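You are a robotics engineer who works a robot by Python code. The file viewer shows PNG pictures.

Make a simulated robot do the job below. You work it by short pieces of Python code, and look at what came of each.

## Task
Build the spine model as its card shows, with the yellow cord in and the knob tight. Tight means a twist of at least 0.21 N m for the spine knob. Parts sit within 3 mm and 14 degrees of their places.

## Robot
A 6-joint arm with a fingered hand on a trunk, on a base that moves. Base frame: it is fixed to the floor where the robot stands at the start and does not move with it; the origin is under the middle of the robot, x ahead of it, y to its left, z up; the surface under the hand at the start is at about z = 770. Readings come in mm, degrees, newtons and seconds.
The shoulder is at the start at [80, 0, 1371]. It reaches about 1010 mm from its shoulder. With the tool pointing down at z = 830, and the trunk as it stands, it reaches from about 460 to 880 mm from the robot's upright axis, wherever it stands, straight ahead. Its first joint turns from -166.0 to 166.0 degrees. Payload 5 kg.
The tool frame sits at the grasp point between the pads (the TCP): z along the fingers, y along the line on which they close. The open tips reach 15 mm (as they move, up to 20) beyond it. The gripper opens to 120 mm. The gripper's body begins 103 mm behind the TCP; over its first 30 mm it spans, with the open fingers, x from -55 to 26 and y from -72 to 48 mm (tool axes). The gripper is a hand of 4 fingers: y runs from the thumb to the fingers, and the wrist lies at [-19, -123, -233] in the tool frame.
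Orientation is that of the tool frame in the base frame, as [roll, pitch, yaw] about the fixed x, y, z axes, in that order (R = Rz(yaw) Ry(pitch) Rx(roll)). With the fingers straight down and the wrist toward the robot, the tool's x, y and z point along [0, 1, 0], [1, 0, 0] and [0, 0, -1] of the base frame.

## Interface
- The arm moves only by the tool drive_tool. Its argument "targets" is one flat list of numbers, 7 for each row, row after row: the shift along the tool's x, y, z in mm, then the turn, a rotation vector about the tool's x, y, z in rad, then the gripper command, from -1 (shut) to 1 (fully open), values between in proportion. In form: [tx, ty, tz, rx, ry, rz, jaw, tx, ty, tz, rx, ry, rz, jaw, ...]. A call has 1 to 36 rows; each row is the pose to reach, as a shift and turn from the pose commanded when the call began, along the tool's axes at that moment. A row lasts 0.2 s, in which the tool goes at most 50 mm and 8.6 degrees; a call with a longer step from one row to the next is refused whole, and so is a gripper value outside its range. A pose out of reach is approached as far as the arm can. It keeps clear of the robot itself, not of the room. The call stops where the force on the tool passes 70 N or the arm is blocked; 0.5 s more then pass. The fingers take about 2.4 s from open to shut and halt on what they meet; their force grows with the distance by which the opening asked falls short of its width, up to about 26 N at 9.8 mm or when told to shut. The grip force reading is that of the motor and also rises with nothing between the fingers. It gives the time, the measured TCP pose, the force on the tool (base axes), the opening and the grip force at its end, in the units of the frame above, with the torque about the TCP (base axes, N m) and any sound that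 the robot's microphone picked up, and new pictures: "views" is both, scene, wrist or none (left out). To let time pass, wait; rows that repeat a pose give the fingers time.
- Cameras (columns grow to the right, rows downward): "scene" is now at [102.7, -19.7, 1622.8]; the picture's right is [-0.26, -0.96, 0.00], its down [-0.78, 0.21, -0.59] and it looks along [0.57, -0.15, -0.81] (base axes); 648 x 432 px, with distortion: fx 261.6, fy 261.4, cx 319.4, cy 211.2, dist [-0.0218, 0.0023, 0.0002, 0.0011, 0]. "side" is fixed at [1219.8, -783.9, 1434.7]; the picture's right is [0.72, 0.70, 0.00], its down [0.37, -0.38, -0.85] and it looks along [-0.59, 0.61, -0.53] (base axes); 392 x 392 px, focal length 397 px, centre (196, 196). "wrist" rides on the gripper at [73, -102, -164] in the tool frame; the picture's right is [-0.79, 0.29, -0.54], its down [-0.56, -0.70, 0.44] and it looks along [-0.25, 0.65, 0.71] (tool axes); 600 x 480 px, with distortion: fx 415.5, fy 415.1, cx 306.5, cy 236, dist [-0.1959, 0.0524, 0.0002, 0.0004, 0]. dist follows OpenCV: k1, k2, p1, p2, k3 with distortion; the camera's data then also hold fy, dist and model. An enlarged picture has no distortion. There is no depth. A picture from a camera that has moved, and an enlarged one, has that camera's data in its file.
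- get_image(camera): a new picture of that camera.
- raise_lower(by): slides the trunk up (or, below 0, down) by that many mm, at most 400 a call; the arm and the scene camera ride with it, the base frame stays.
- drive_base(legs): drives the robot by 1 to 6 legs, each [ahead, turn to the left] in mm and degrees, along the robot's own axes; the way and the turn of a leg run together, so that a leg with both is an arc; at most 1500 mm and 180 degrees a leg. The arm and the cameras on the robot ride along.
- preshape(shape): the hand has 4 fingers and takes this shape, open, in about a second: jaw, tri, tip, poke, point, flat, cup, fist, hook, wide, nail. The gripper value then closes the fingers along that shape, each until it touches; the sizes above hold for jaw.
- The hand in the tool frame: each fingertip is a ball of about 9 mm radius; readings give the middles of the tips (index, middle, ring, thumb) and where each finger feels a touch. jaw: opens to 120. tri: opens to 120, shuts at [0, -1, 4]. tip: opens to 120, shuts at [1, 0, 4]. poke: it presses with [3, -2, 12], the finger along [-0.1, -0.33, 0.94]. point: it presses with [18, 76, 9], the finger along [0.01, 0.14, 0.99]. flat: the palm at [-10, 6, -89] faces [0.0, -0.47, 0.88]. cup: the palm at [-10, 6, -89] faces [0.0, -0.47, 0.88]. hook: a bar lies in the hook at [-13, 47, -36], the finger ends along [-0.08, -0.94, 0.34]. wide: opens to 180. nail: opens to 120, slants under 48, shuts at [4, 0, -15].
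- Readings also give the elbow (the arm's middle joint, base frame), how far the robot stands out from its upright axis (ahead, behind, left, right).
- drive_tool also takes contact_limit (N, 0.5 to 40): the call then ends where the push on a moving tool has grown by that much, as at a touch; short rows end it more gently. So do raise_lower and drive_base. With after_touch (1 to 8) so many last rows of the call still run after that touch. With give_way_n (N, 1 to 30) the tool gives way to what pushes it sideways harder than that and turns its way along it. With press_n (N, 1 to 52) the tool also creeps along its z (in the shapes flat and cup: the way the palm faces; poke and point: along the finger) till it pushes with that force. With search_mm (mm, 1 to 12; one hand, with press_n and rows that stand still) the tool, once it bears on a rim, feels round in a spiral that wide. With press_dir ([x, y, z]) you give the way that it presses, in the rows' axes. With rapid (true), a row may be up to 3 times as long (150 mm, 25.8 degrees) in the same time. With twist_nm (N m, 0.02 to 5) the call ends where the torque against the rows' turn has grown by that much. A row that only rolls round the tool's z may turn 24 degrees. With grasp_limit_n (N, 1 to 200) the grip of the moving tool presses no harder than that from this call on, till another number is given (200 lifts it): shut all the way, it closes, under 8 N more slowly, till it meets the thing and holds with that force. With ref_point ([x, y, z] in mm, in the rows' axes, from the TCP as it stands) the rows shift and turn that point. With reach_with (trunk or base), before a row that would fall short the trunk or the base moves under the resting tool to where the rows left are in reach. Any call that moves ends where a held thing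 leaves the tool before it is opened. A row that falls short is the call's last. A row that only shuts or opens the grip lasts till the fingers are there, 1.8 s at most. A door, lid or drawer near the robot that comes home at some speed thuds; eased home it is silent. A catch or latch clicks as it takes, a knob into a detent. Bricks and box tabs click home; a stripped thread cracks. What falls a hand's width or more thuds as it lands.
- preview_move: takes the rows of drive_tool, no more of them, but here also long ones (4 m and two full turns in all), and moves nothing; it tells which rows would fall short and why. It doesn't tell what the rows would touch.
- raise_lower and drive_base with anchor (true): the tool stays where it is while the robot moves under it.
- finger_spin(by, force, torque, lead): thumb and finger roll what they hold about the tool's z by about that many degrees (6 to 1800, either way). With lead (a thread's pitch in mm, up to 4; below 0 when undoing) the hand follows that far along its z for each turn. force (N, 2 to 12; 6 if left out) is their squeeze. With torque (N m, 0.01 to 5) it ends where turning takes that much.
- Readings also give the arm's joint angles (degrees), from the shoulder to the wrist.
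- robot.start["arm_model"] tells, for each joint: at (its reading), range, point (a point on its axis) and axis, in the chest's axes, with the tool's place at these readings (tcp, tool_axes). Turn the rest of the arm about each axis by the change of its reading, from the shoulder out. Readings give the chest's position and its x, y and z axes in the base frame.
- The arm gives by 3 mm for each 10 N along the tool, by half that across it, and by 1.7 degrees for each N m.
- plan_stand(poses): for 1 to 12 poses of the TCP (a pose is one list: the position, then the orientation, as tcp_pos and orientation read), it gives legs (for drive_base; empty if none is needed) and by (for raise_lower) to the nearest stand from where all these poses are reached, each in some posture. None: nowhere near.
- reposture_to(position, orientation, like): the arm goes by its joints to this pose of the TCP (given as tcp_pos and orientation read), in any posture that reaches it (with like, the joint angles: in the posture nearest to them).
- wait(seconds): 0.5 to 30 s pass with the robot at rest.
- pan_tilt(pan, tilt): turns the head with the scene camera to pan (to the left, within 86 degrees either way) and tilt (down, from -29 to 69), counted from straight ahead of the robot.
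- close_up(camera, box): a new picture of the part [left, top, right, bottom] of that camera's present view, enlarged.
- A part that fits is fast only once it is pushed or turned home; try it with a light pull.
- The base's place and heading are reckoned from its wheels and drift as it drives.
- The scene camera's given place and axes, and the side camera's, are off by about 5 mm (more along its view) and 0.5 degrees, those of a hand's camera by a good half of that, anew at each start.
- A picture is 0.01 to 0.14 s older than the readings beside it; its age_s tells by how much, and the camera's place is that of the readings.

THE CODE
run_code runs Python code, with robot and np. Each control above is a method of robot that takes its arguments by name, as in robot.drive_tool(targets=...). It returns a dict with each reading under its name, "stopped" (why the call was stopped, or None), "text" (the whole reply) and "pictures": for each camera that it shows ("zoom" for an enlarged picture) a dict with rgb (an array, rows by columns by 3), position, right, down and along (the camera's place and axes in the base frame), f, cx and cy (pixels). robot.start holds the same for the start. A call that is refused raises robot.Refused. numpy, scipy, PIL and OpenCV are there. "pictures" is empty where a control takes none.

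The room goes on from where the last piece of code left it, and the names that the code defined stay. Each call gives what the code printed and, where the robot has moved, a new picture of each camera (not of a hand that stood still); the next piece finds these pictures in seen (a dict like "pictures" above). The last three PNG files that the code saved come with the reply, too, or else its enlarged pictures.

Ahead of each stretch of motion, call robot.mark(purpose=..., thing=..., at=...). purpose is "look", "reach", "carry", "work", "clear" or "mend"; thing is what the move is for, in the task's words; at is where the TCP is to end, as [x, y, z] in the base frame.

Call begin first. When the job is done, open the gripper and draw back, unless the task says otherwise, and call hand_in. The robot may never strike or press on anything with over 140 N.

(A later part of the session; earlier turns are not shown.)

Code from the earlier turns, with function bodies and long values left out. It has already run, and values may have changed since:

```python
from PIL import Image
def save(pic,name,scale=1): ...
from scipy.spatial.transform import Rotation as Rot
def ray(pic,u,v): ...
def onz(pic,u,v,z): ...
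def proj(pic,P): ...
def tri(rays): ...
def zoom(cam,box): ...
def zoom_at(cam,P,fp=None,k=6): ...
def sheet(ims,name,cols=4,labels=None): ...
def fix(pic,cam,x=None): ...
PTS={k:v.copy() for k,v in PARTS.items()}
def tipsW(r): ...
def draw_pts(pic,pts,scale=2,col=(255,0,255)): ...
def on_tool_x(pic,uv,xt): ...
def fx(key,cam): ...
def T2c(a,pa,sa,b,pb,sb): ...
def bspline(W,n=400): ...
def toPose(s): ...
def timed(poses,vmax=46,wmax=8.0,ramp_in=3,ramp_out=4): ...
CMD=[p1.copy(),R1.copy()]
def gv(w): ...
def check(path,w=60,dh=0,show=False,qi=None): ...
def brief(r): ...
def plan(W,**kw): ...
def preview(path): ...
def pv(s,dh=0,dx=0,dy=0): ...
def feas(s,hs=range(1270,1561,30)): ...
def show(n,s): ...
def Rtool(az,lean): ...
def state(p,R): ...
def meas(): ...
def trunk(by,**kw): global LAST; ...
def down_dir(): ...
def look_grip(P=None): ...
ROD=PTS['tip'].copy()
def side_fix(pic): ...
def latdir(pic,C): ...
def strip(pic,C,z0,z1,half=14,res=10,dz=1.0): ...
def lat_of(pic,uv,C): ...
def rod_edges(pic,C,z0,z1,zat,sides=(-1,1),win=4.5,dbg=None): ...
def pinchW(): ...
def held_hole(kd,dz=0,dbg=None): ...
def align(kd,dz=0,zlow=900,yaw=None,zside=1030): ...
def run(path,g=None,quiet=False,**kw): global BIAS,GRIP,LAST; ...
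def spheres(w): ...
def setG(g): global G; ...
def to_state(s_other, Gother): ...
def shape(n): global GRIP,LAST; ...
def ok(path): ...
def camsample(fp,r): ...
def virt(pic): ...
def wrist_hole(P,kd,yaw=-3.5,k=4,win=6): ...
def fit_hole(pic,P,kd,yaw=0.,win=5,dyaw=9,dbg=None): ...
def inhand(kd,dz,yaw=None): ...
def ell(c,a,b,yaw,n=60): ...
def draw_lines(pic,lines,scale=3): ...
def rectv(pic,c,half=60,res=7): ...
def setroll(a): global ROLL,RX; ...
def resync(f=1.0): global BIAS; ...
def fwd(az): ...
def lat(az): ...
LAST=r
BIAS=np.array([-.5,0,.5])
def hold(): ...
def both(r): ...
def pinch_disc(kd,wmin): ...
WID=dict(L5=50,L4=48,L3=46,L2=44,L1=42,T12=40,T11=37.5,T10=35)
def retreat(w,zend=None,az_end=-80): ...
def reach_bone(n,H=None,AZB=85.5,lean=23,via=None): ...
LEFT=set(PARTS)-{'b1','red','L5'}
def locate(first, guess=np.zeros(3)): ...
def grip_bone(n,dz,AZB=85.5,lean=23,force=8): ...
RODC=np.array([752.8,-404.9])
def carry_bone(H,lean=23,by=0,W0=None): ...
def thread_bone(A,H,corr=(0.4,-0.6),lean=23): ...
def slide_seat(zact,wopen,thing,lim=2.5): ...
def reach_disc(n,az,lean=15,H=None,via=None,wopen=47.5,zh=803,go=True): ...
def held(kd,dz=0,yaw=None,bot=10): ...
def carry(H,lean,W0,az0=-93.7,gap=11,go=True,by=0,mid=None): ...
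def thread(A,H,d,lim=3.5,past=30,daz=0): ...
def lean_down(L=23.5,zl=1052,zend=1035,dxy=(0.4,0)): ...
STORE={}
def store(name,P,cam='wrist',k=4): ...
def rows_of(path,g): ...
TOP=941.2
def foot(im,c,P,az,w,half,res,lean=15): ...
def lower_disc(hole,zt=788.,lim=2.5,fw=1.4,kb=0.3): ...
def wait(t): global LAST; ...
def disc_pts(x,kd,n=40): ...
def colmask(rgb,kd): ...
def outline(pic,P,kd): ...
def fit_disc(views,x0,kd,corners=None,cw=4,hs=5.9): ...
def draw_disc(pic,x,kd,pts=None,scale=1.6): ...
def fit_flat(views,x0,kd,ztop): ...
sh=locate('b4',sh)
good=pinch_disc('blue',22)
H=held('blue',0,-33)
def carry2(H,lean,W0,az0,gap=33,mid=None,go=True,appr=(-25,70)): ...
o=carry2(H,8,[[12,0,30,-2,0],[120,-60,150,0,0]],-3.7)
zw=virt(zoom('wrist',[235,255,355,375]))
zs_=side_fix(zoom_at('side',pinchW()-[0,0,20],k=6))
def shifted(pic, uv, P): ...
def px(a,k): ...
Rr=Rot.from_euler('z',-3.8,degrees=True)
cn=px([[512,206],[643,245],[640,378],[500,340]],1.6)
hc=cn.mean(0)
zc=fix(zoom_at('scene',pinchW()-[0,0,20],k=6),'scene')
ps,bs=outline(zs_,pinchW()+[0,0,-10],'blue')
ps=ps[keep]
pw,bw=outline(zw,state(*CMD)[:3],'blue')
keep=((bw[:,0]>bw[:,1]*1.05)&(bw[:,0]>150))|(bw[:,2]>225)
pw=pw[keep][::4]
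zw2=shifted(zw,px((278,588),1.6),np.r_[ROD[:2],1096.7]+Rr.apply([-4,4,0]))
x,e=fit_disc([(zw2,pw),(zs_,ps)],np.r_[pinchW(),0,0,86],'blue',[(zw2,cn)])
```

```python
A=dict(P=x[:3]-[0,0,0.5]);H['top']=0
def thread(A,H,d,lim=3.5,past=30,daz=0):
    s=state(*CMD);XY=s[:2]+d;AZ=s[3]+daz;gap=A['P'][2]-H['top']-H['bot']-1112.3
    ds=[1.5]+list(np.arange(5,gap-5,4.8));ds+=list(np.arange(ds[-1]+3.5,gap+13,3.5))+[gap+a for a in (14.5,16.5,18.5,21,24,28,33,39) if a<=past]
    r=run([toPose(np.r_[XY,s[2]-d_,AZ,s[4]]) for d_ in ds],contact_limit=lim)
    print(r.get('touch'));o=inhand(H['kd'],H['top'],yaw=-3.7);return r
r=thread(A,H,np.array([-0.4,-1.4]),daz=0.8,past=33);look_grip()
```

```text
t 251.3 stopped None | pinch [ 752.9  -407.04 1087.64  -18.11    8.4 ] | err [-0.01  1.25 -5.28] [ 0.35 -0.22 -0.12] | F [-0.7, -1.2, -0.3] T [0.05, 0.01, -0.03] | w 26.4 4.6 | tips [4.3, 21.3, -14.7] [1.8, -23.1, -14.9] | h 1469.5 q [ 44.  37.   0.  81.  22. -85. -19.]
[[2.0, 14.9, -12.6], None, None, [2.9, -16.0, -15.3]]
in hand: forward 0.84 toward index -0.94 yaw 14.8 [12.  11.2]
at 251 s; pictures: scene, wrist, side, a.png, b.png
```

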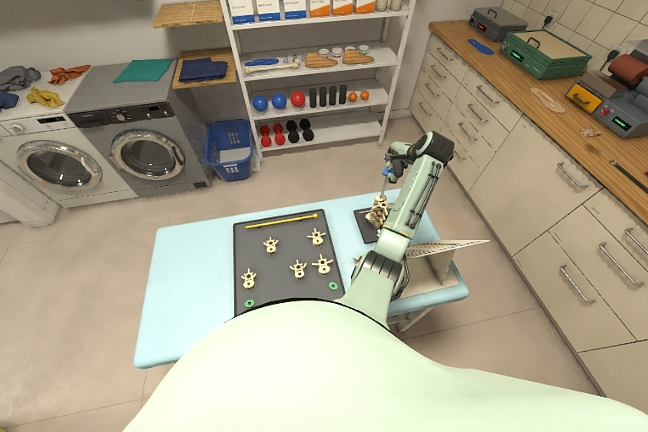

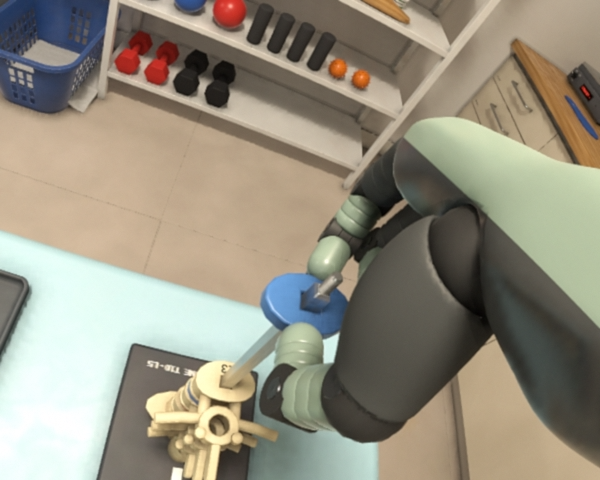

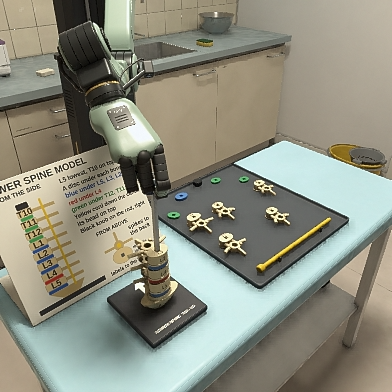

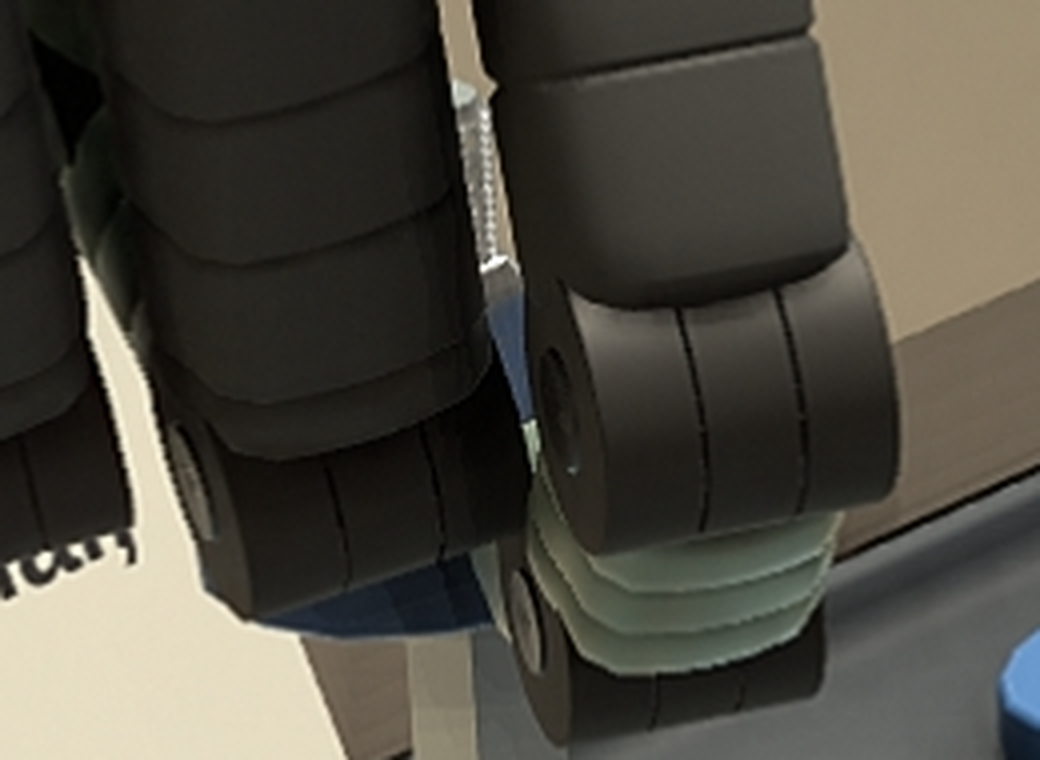

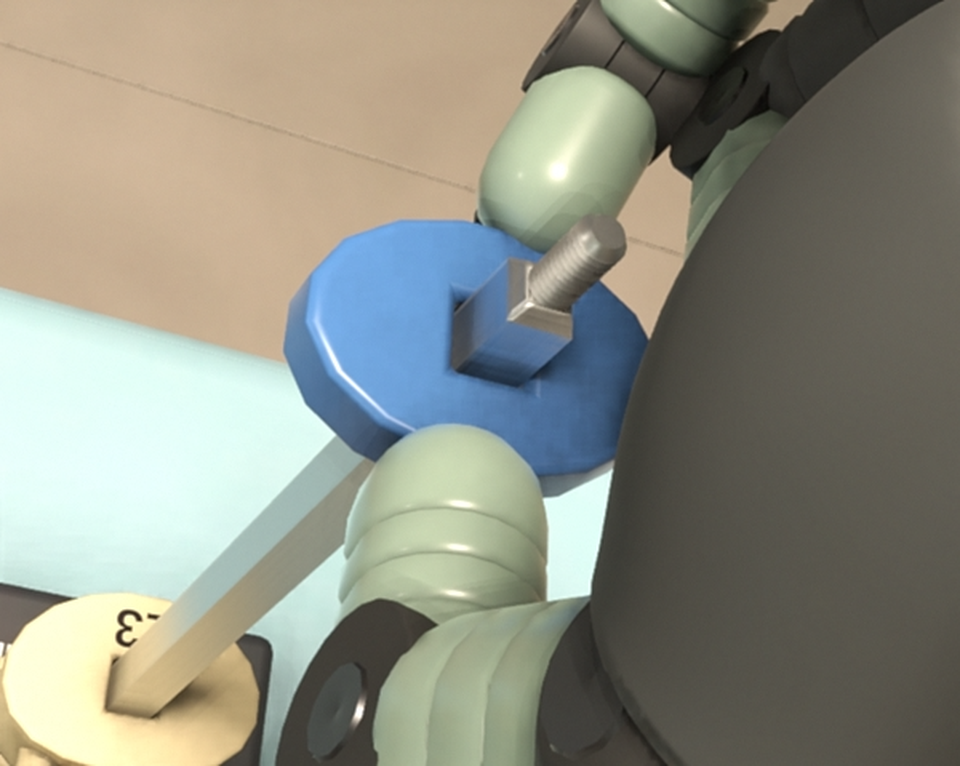

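```python
r=lean_down(L=21.5,zl=1046,zend=1020,dxy=(-0.4,-0.5))
o=inhand('blue',-1,yaw=-3.7)
zc=fix(zoom_at('scene',pinchW()+[0,0,30],k=6),'scene');save(zc,'c.png',1.6);look_grip()
```

```text
t 254.5 stopped None | pinch [ 753.2  -409.95 1021.8   -18.26   21.6 ] | err [ 0.62 -1.23 -4.72] [ 0.12  0.06 -0.27] | F [-0.1, -0.5, 0.0] T [0.0, -0.01, 0.02] | w 26.2 5.1 | tips [4.3, 21.3, -14.7] [1.8, -23.1, -14.9] | h 1469.5 q [ 48.  38.   0.  66.  35. -77. -22.]
[[2.0, 15.3, -13.4], None, None, [3.4, -16.0, -15.1]]
in hand: forward 1.47 toward index -0.46 yaw 6.7 [10.8 11.2]
at 255 s; pictures: scene, wrist, side, c.png, a.png, b.png
```

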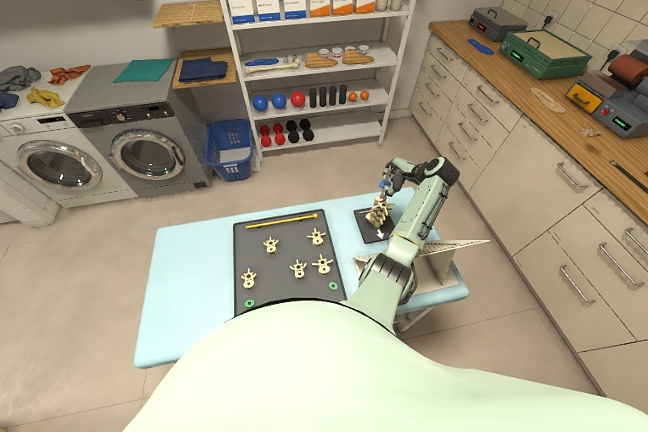

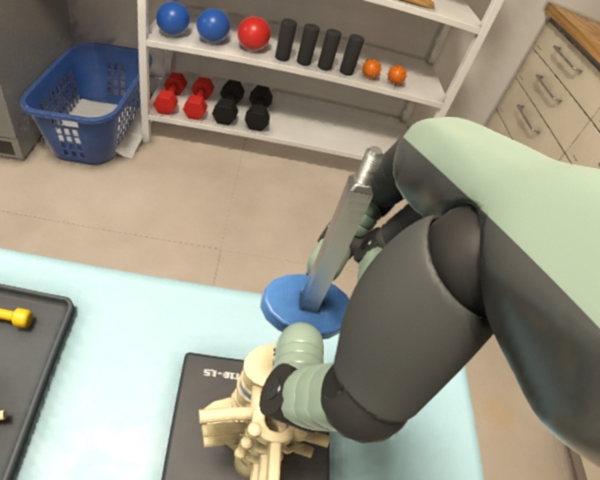

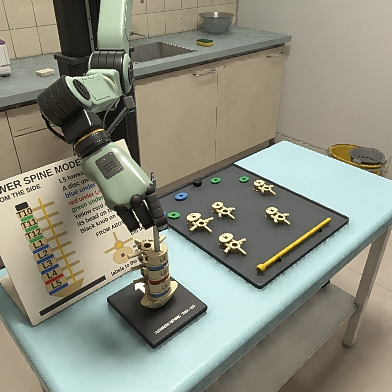

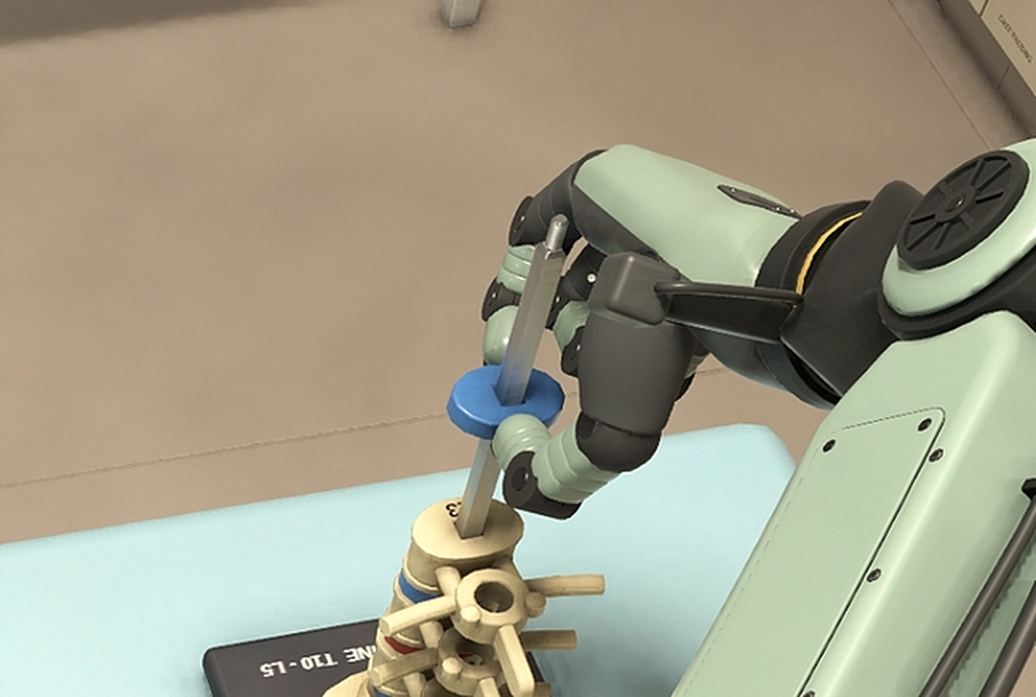

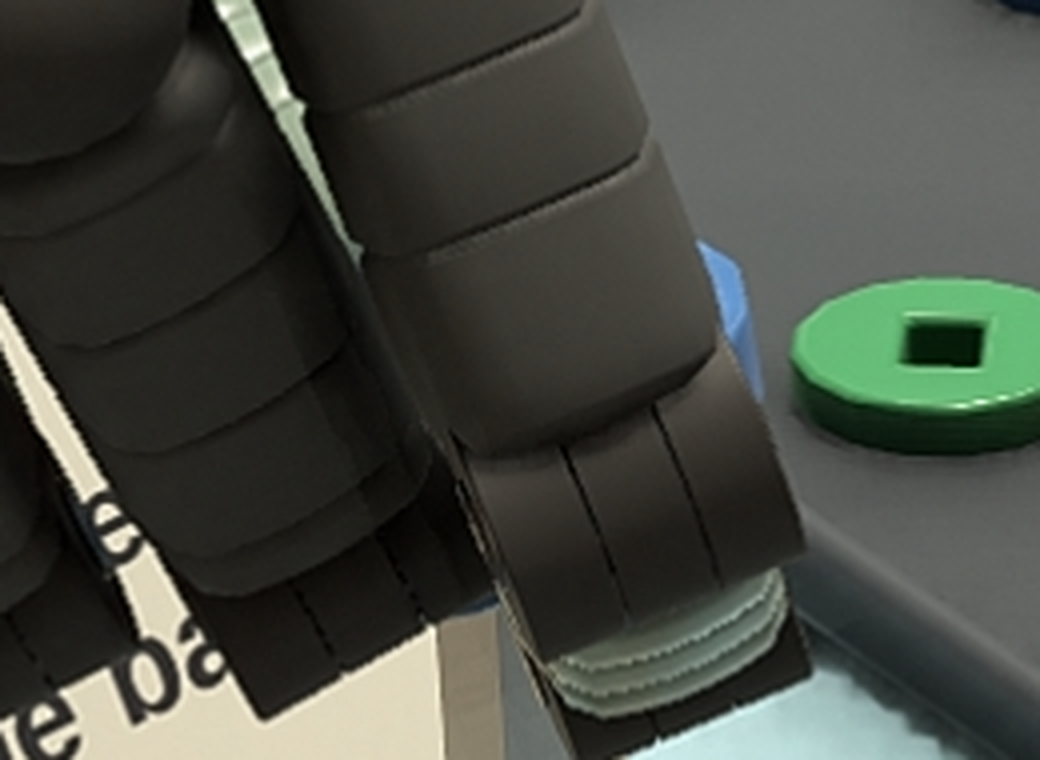

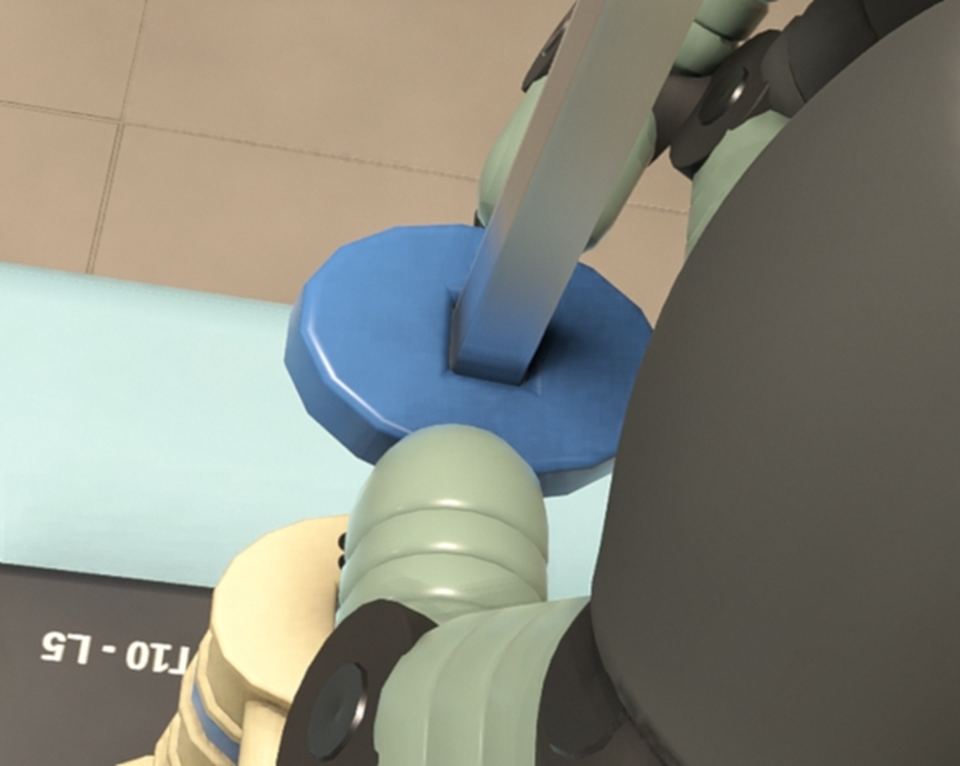

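```python
s=state(*CMD);zc=TOP+11.5-BIAS[2]*.8
path=[toPose(np.r_[s[:2]+[-0.2,0],z,s[3],21.5]) for z in list(np.arange(s[2]-4,zc+7,-4.9))+list(zc+np.array([5.5,3.5,2,.5,-1,-2.5,-4,-5.5,-7]))]
T=check(path,w=30);assert ok(path) and T[:,3].min()>85
r=run(path,contact_limit=3);print(r.get('touch'),'expected',TOP+11.5)
if r['stopped'] and abs(pinchW()[2]-TOP-11.5)<5:
    robot.mark(purpose='clear',thing='blue disc',at=[715.,-280.,1120.])
    r=run(hold(),gv(40))
zc=fix(zoom_at('scene',pinchW()+[0,0,10],k=6),'scene');save(zc,'c.png',1.6);look_grip()
```

```text
rows 22 ikerr 0.0 j4min 54 j6min -78 armaxis-card 119 hand-card 116 hand-rod 5 lowest 938
t 257.7 stopped stopped in row 14: the force on the tool changed by as much as was asked; the commanded pose now lies on the row's line, as far along as the tool got | pinch [ 753.59 -409.64  965.6   -18.46   21.6 ] | err [ 1.22 -0.93 -4.51] [ 0.12  0.06 -0.47] | F [-1.3, -0.2, -0.3] T [0.01, -0.01, 0.0] | w 25.7 5.2 | tips [4.3, 21.3, -14.7] [3.5, -23.7, -15.9] | h 1469.5 q [ 48.  37.   0.  57.  37. -70. -28.]
[[3.1, 14.8, -14.1], None, None, [4.5, -15.5, -15.4]] expected 952.7
at 258 s; pictures: scene, wrist, side, c.png, a.png, b.png
```

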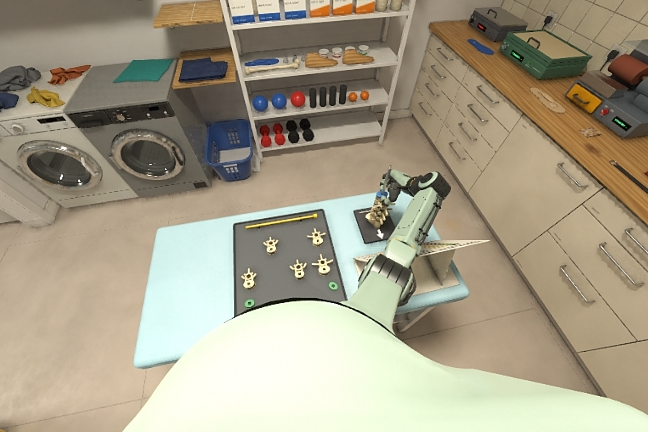

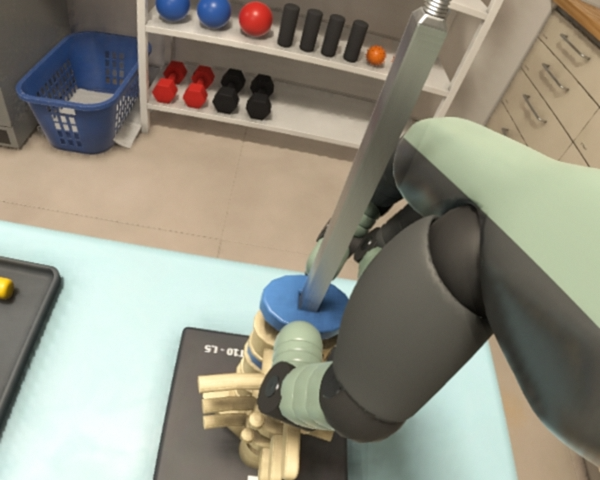

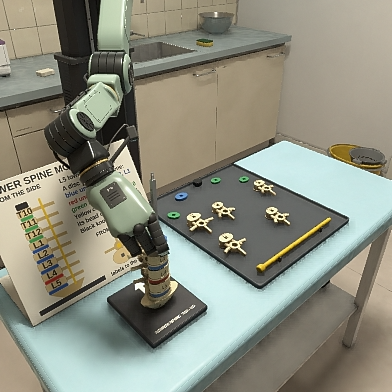

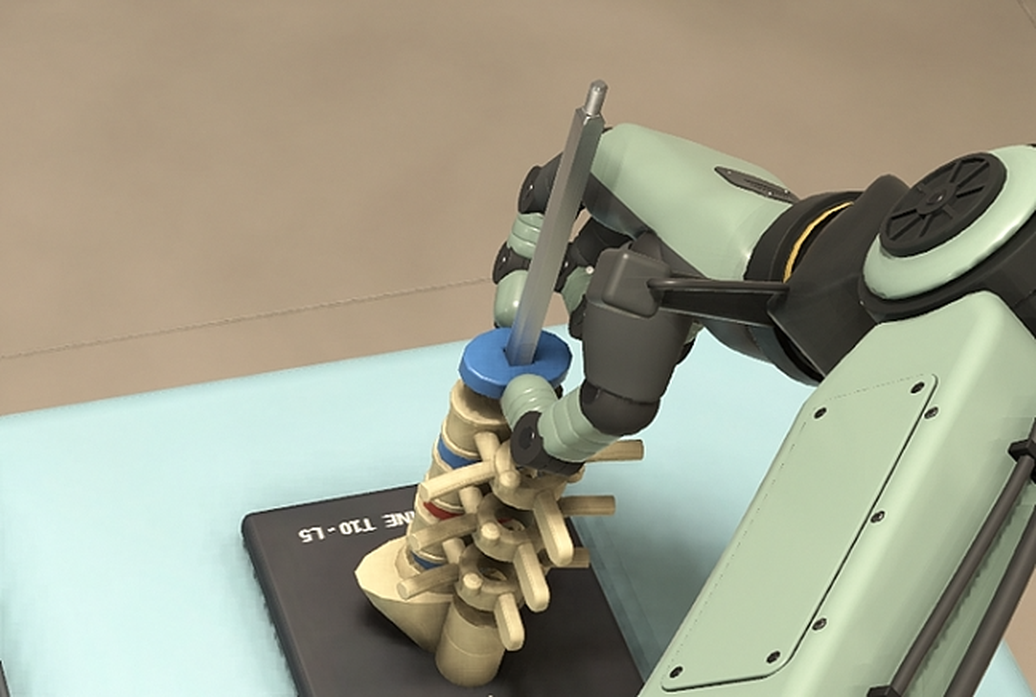

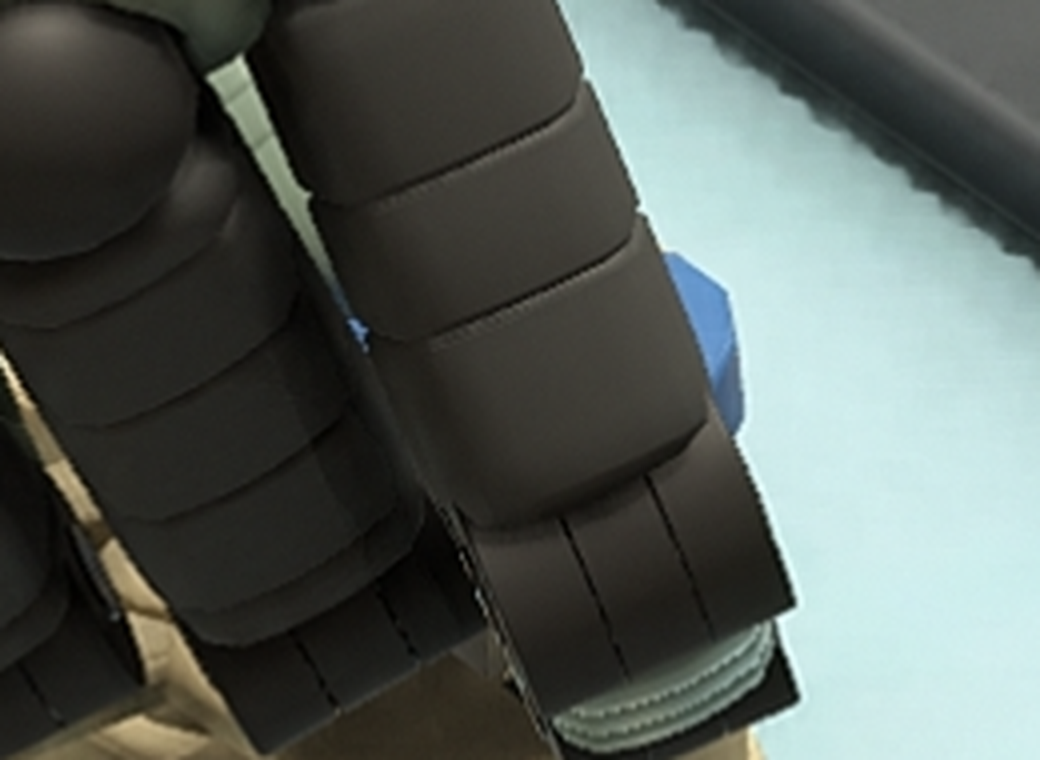

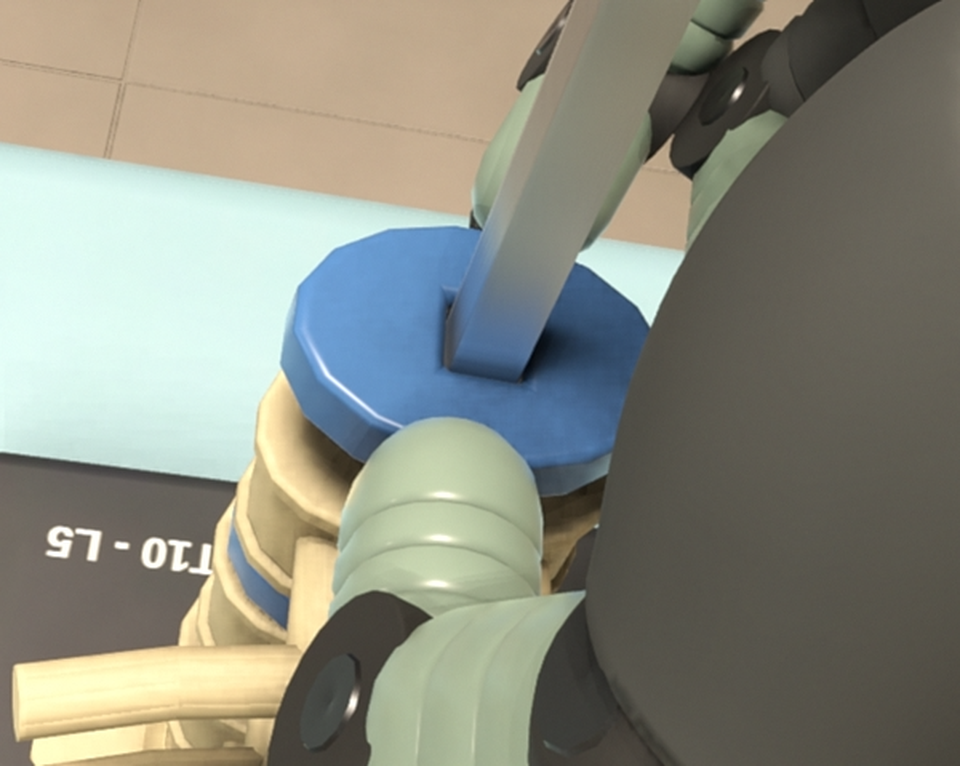

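```python
s=state(*CMD);zc=TOP+11.5-BIAS[2]
path=[toPose(np.r_[s[:2]+[-1.0,-0.1],z,s[3],21.5]) for z in zc+np.array([11.5,9,6.5,4.5,2.5,1,-.5,-2,-3.5,-5,-6.5])]
r=run(path,contact_limit=3.5);print(r.get('touch'),'expected',TOP+11.5)
if r['stopped'] and abs(pinchW()[2]-TOP-11.5)<5:
    robot.mark(purpose='clear',thing='blue disc',at=[715.,-280.,1120.])
    r=run(hold(),gv(40))
zc=fix(zoom_at('scene',pinchW()+[0,0,10],k=6),'scene');save(zc,'c.png',1.6);save(zoom('wrist',[240,220,375,400]),'b.png',1.6)
```

```text
t 260.3 stopped stopped in row 10: the force on the tool changed by as much as was asked; the commanded pose now lies on the row's line, as far along as the tool got | pinch [ 752.19 -409.74  950.3   -18.46   21.6 ] | err [ 0.82 -0.93 -4.51] [ 0.12  0.06 -0.47] | F [0.1, -0.1, 1.5] T [0.0, 0.0, 0.01] | w 26.1 4.8 | tips [4.3, 21.3, -14.7] [3.3, -23.6, -16.6] | h 1469.5 q [ 48.  37.   0.  54.  37. -68. -29.]
[[2.9, 15.4, -14.0], None, None, [4.2, -16.1, -16.7]] expected 952.7
t 261.8 stopped None | pinch [ 752.92 -409.95  950.    -18.33   21.6 ] | err [ 1.52 -1.13 -4.81] [ 0.15  0.15 -0.33] | F [-0.4, 0.3, -0.3] T [0.01, -0.02, 0.0] | w 39.9 0.0 | tips [2.7, 28.5, -15.3] [3.5, -30.9, -16.4] | h 1469.5 q [ 48.  37.   0.  54.  37. -68. -29.]
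at 262 s; pictures: scene, wrist, side, c.png, b.png
```

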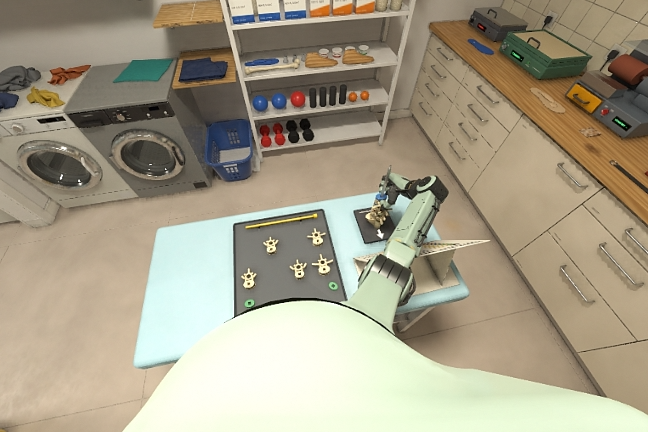

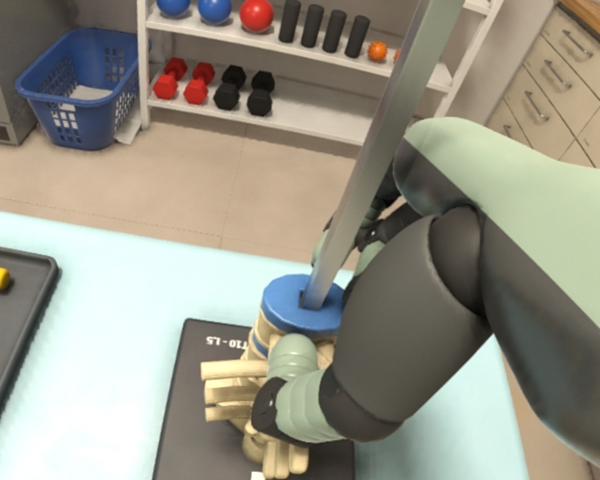

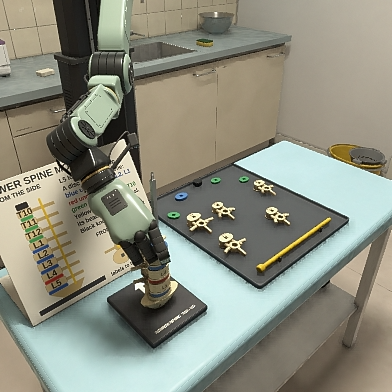

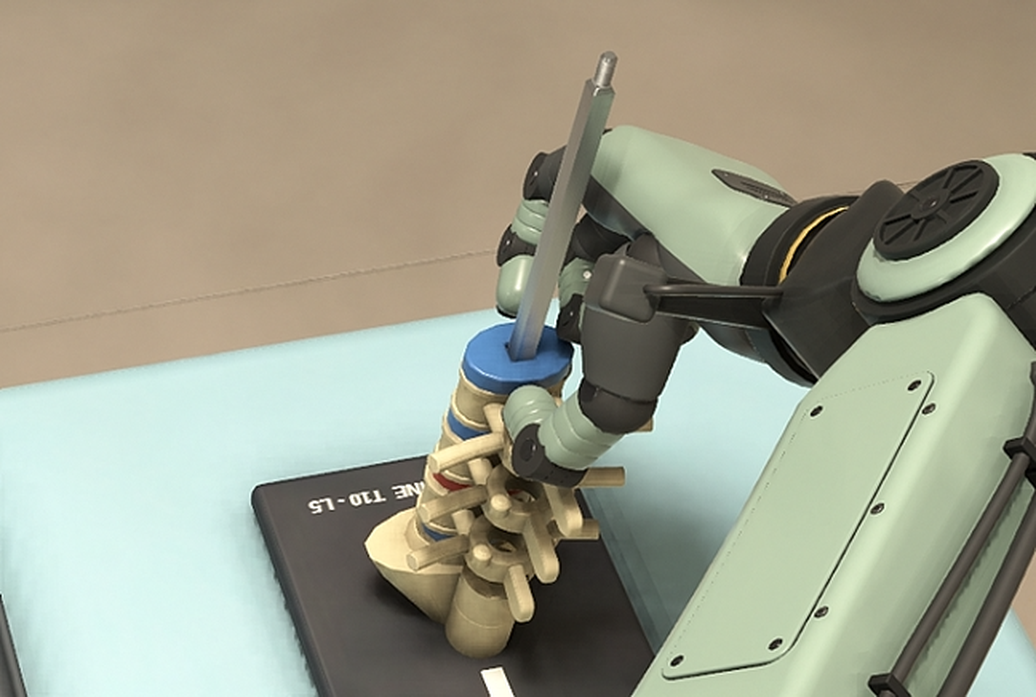

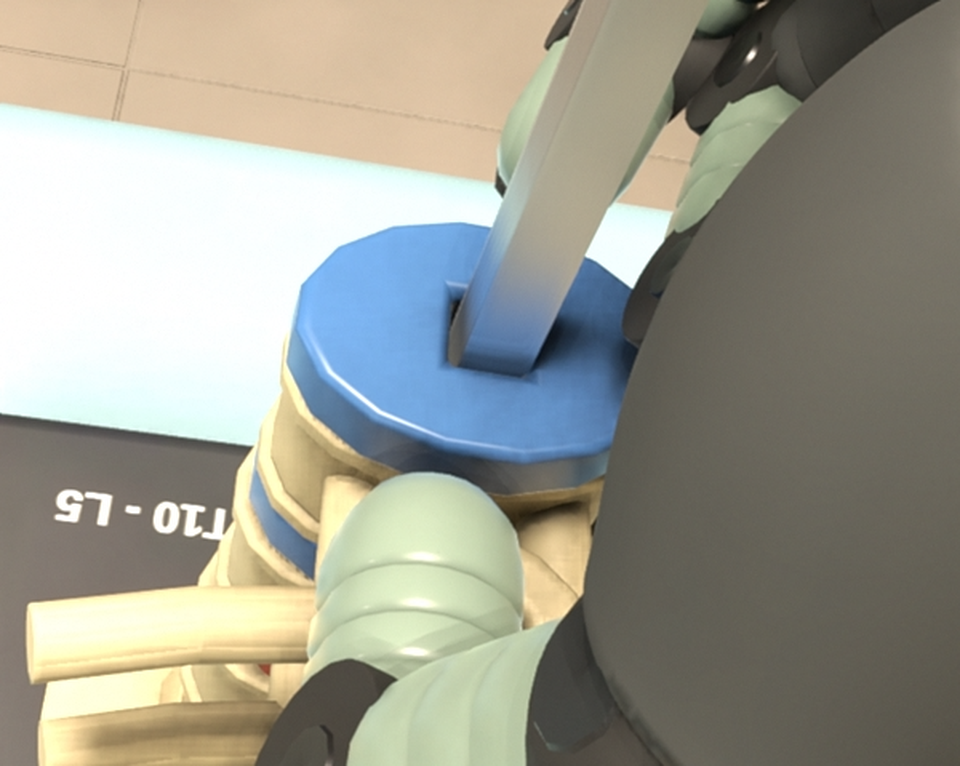

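```python
TOP=951.0
def retreat_over(w,end):
    s=state(*CMD);f=np.r_[fwd(s[3]),0,0,0]
    path=plan([s-3*f+[0,0,25,0,0],np.r_[(s-10*f)[:2],max(1085,s[2]+45),s[3:]],np.r_[(s-10*f)[:2]+[-8,0],1168,s[3],min(s[4],17)],[725,-365,1168,0.5*(s[3]+end[3]),14],end])
    T=check(path,w=w);print(T[:,5].round(0))
    assert ok(path) and T[:,3].min()>75 and T[:,4].min()>30 and T[2:,5].min()>4
    r=run(path);resync()
retreat_over(40,[685,-255,1105,5,12])
shape('tip');brief(LAST)
s=state(*CMD);b=PTS['L2'];e=np.r_[b[:2]+[1,-1],811,85.5,23]
for via in ([630,-150,980,40,10],[620,-130,980,45,12]):
    path=plan([via,e+[0,0,65,-12,-4],e+[0,0,26,0,0],e+[0,0,13,0,0],e]);T=check(path,w=80);ok(path)
```

```text
rows 12 ikerr 0.0 j4min 58 j6min -104 armaxis-card 126 hand-card 125 hand-rod 6 lowest 955
[ 6.  8. 10. 13. 14. 30. 42. 40. 57. 76. 91. 96.]
t 264.8 stopped None | pinch [ 685.2  -255.78 1103.2     4.9    12.1 ] | err [ 0.19 -0.76 -1.79] [ 0.1   0.01 -0.1 ] | F [-0.1, -1.1, 0.0] T [0.02, -0.01, -0.01] | w 39.9 0.1 | tips [2.7, 28.5, -15.3] [3.5, -30.9, -16.4] | h 1469.6 q [  42.   26.    0.  103.   36. -104.  -25.]
t 265.7 stopped None | pinch [ 686.73 -253.03 1081.53    4.9    12.  ] | err [ 1.04  0.53 -0.54] [-0.06 -0.01 -0.04] | F [0.0, -0.3, -0.3] T [-0.01, 0.02, 0.0] | w 113.8 0.0 | tips [0.0, 67.7, 3.0] [0.7, -68.3, 2.1] | h 1469.5 q [  41.   26.    0.  103.   36. -104.  -25.]
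rows 15 ikerr 7.4 j4min 42 j6min -115 armaxis-card 91 hand-card 48 hand-rod 82 lowest 800
would fall short: row 10, 11, 12 (row 10: joint 5 at its end (1 is at the shoulder); short by 8.0 mm and 3.0 degrees; another posture of the arm reaches the last pose; with reach_with the robot looks for a place from which the rows are in reach)
rows 15 ikerr 8.8 j4min 42 j6min -115 armaxis-card 92 hand-card 48 hand-rod 82 lowest 800
would fall short: row 10, 11, 12, 13 (row 10: joint 5 at its end (1 is at the shoulder); short by 24.0 mm and 8.0 degrees; another posture of the arm reaches the last pose; with reach_with the robot looks for a place from which the rows are in reach)
at 267 s; pictures: scene, wrist, side
```

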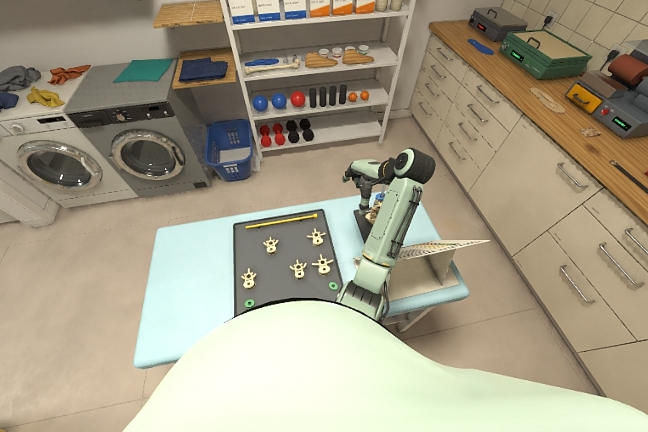

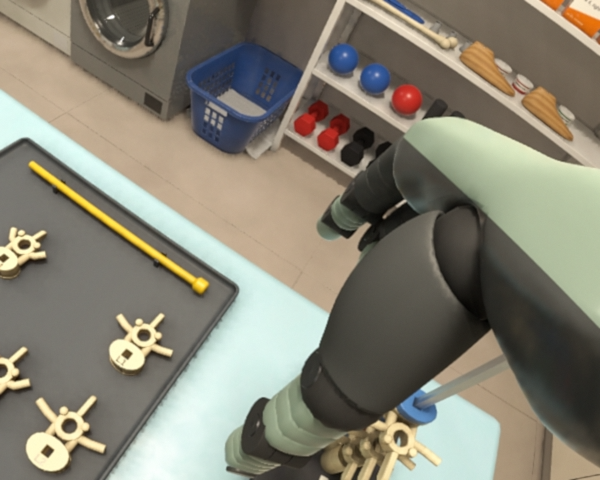

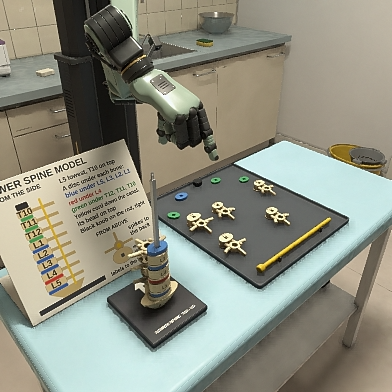

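```python
sh=locate('L1',np.zeros(3));STORE['shiftA']=sh.copy()
for nm,P in (('bead',[837,-168,795]),('crad1',[841,-110,790]),('crad2',[854,70,790]),('end',[858,130,795])):
    store(nm+'_wA',np.array(P,float),k=5);store(nm+'_s',np.array(P,float),'side',k=6)
for W in ([[640,-160,980,35,8],e+[4,0,75,-18,-14],e+[0,0,30,-2,-4],e+[0,0,13,0,0],e],[[650,-150,980,35,10],e+[10,6,70,-20,-11],e+[0,0,28,-2,-3],e+[0,0,12,0,0],e]):
    path=plan(W);T=check(path,w=70);ok(path)
T=check(path,w=70,show=True)
```

```text
Traceback (most recent call last):
  File "code118", line 1, in <module>
    sh=locate('L1',np.zeros(3));STORE['shiftA']=sh.copy()
  File "code70", line 12, in locate
    s=least_squares(f,guess,loss='soft_l1');res=np.linalg.norm(s.fun[:-3].reshape(-1,3),axis=1)*.6
  File "code70", line 11, in f
    def f(t): return np.r_[np.concatenate([np.cross(PTS[n]+t-o,d) for n,(o,d) in zip(names,R_)])/.6,(t-guess)/2.5]
                           ~~~~~~~~~~~~~~^^^^^^^^^^^^^^^^^^^^^^^^^^^^^^^^^^^^^^^^^^^^^^^^^^^^^^^
ValueError: need at least one array to concatenate
at 269 s; pictures: 844_zoom.png, 845_zoom.png, 846_zoom.png
```

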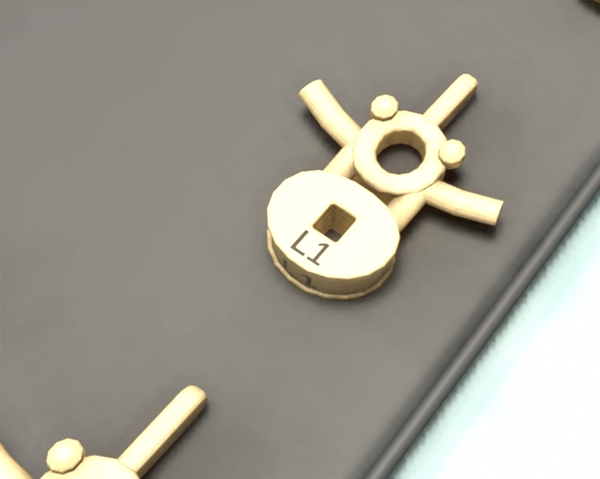

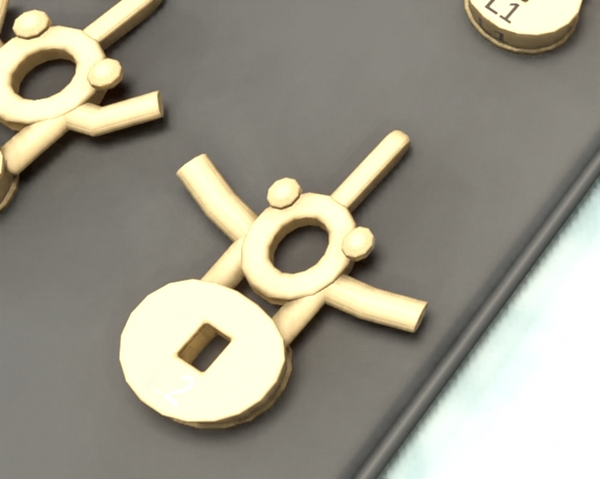

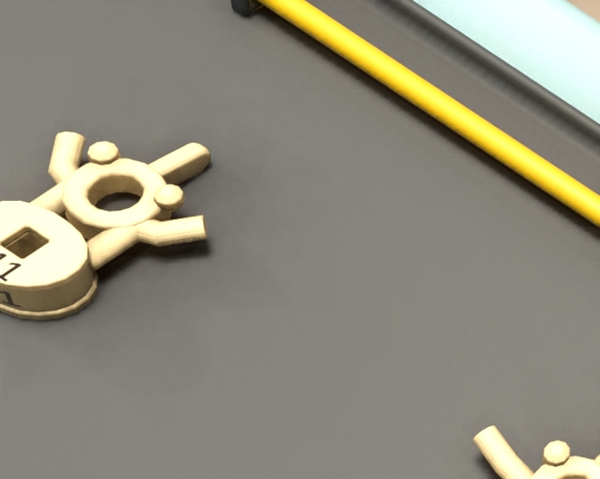

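```python
for nm,P in (('bead',[837,-168,795]),('crad1',[841,-110,790]),('crad2',[854,70,790]),('end',[858,130,795]),('L1',PTS['L1'])):
    store(nm+'_wA',np.array(P,float),k=5);store(nm+'_s',np.array(P,float),'side',k=6)
for W in ([[640,-160,980,35,8],e+[4,0,75,-18,-14],e+[0,0,30,-2,-4],e+[0,0,13,0,0],e],[[650,-150,980,35,10],e+[10,6,70,-20,-11],e+[0,0,28,-2,-3],e+[0,0,12,0,0],e]):
    path=plan(W);T=check(path,w=70);ok(path)
T=check(path,w=70,show=True)
sheet([STORE['bead_wA']['rgb'],STORE['crad1_wA']['rgb'],STORE['bead_s']['rgb'],STORE['crad2_s']['rgb']],'a.png',2)
```

```text
rows 15 ikerr 0.0 j4min 42 j6min -115 armaxis-card 87 hand-card 39 hand-rod 82 lowest 800
rows 15 ikerr 0.0 j4min 42 j6min -114 armaxis-card 88 hand-card 45 hand-rod 82 lowest 800
[ 684. -247. 1076.] [  41.   25.  103.   36. -104.  -27.] [   0.  103. -104.  155.  164.   99. 1063.]
[ 679. -235. 1063.] [  41.   24.  103.   37. -104.  -30.] [   0.  103. -104.  153.  155.  106. 1052.]
[ 672. -218. 1045.] [  40.   22.  102.   39. -104.  -35.] [   0.  102. -104.  148.  142.  121. 1034.]
[ 663. -196. 1020.] [  39.   20.  101.   40. -105.  -42.] [   0.  101. -105.  141.  127.  143. 1009.]
[ 653. -177.  996.] [  38.   19.   99.   41. -106.  -48.] [   0.   99. -106.  133.  115.  153.  984.]
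[ 643. -161.  971.] [  36.   18.   96.   42. -107.  -55.] [   0.   96. -107.  123.  106.  156.  960.]
[ 632. -148.  947.] [  36.   17.   93.   42. -108.  -63.] [   0.   93. -108.  112.   92.  146.  936.]
[ 621. -140.  924.] [  35.   17.   89.   42. -109.  -70.] [   0.   89. -109.  102.   73.  135.  913.]
[ 610. -135.  902.] [  34.   18.   83.   41. -111.  -77.] [   0.   83. -111.   93.   58.  124.  890.]
[ 601. -133.  880.] [  33.   20.   77.   39. -113.  -85.] [   0.   77. -113.   88.   48.  114.  869.]
[ 593. -132.  861.] [  32.   22.   70.   36. -114.  -92.] [   0.   70. -114.   89.   45.  102.  850.]
[ 590. -133.  846.] [  30.   25.   62.   33. -114.  -97.] [   0.   62. -114.   94.   47.   92.  835.]
[ 588. -134.  834.] [  29.   28.   54.   31. -113. -101.] [   0.   54. -113.  101.   51.   86.  823.]
[ 587. -134.  819.] [  29.   31.   46.   29. -111. -104.] [   0.   46. -111.  106.   51.   82.  808.]
[ 587. -134.  811.] [  29.   32.   42.   28. -109. -105.] [   0.   42. -109.  107.   48.   82.  800.]
rows 15 ikerr 0.0 j4min 42 j6min -114 armaxis-card 88 hand-card 45 hand-rod 82 lowest 800
at 274 s; pictures: scene, wrist, side, a.png
```

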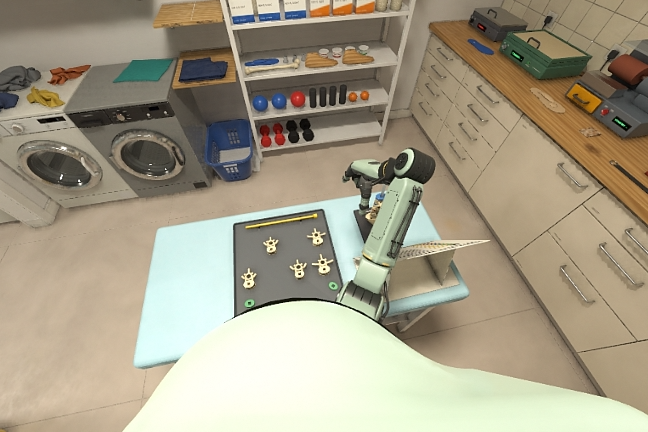

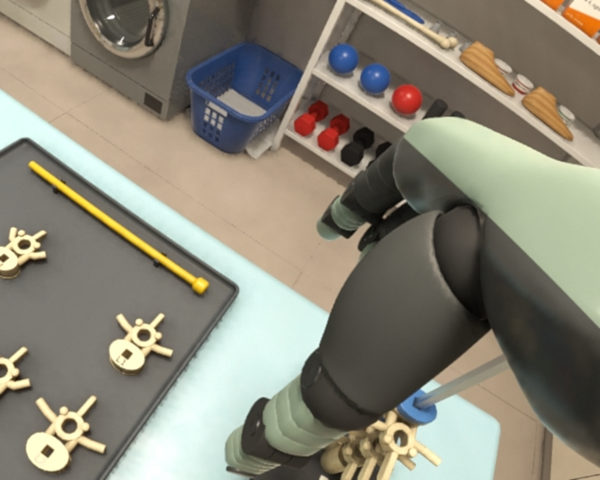

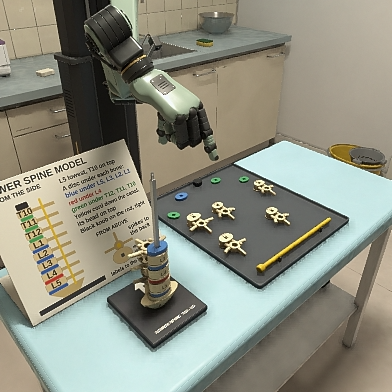

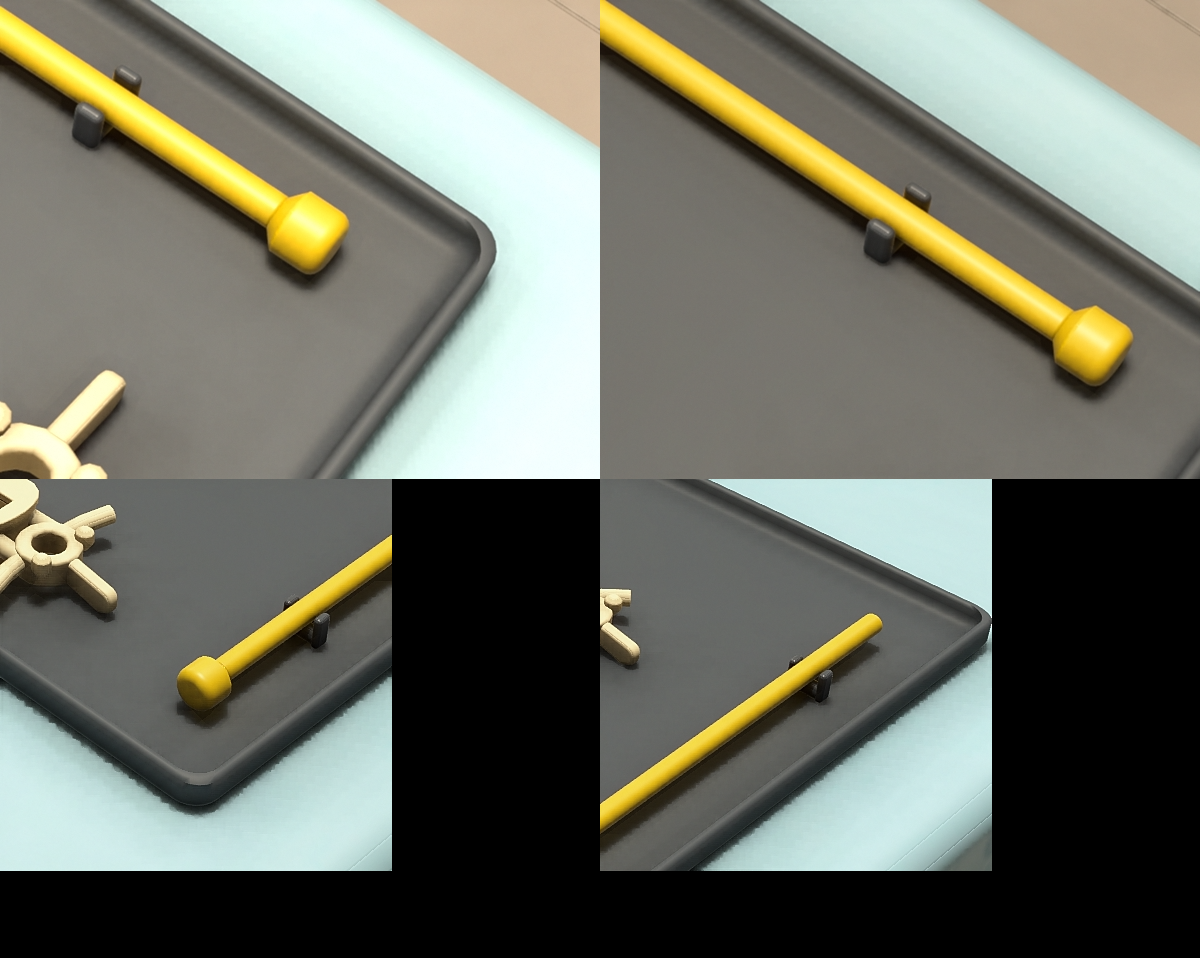

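```python
robot.mark(purpose='reach',thing='bone L2',at=[float(b[0]),float(b[1]),796.])
path=plan([[655,-140,980,35,10],e+[22,16,70,-20,-10],e+[2,2,28,-2,-3],e+[0,0,12,0,0],e],ramp_out=5);T=check(path,w=70)
assert ok(path) and T[:,3].min()>88 and T[:,4].min()>40
r=run(path,np.interp(np.arange(len(path)),[0,8],[.8,gv(WID['L2']+16)]))
sh=locate('L2',-BIAS*[0,0,1]);look_grip()
o=wrist_hole(PTS['L2']+sh,'bone',win=7);print(o['P'],o['yaw'],o['size']);Image.fromarray(o['img']).save('c.png')
```

```text
rows 15 ikerr 0.0 j4min 42 j6min -114 armaxis-card 94 hand-card 48 hand-rod 82 lowest 800
t 277.8 stopped None | pinch [ 587.1  -131.02  810.92   85.56   23.1 ] | err [-0.11  3.09 -0.09] [0.1  0.09 0.06] | F [-0.4, 0.1, -0.6] T [-0.01, 0.01, 0.0] | w 60.1 0.1 | tips [0.6, 39.2, 5.5] [0.7, -40.2, 4.5] | h 1469.6 q [  28.   32.    0.   42.   28. -109. -105.]
shift [ 1.27 -4.21 -1.39] {'g1': np.float64(0.2)}
[ 587.44 -138.54  800.74] -4.07757842251091 [9.3 9.3]
at 278 s; pictures: scene, wrist, side, a.png, b.png, c.png
```

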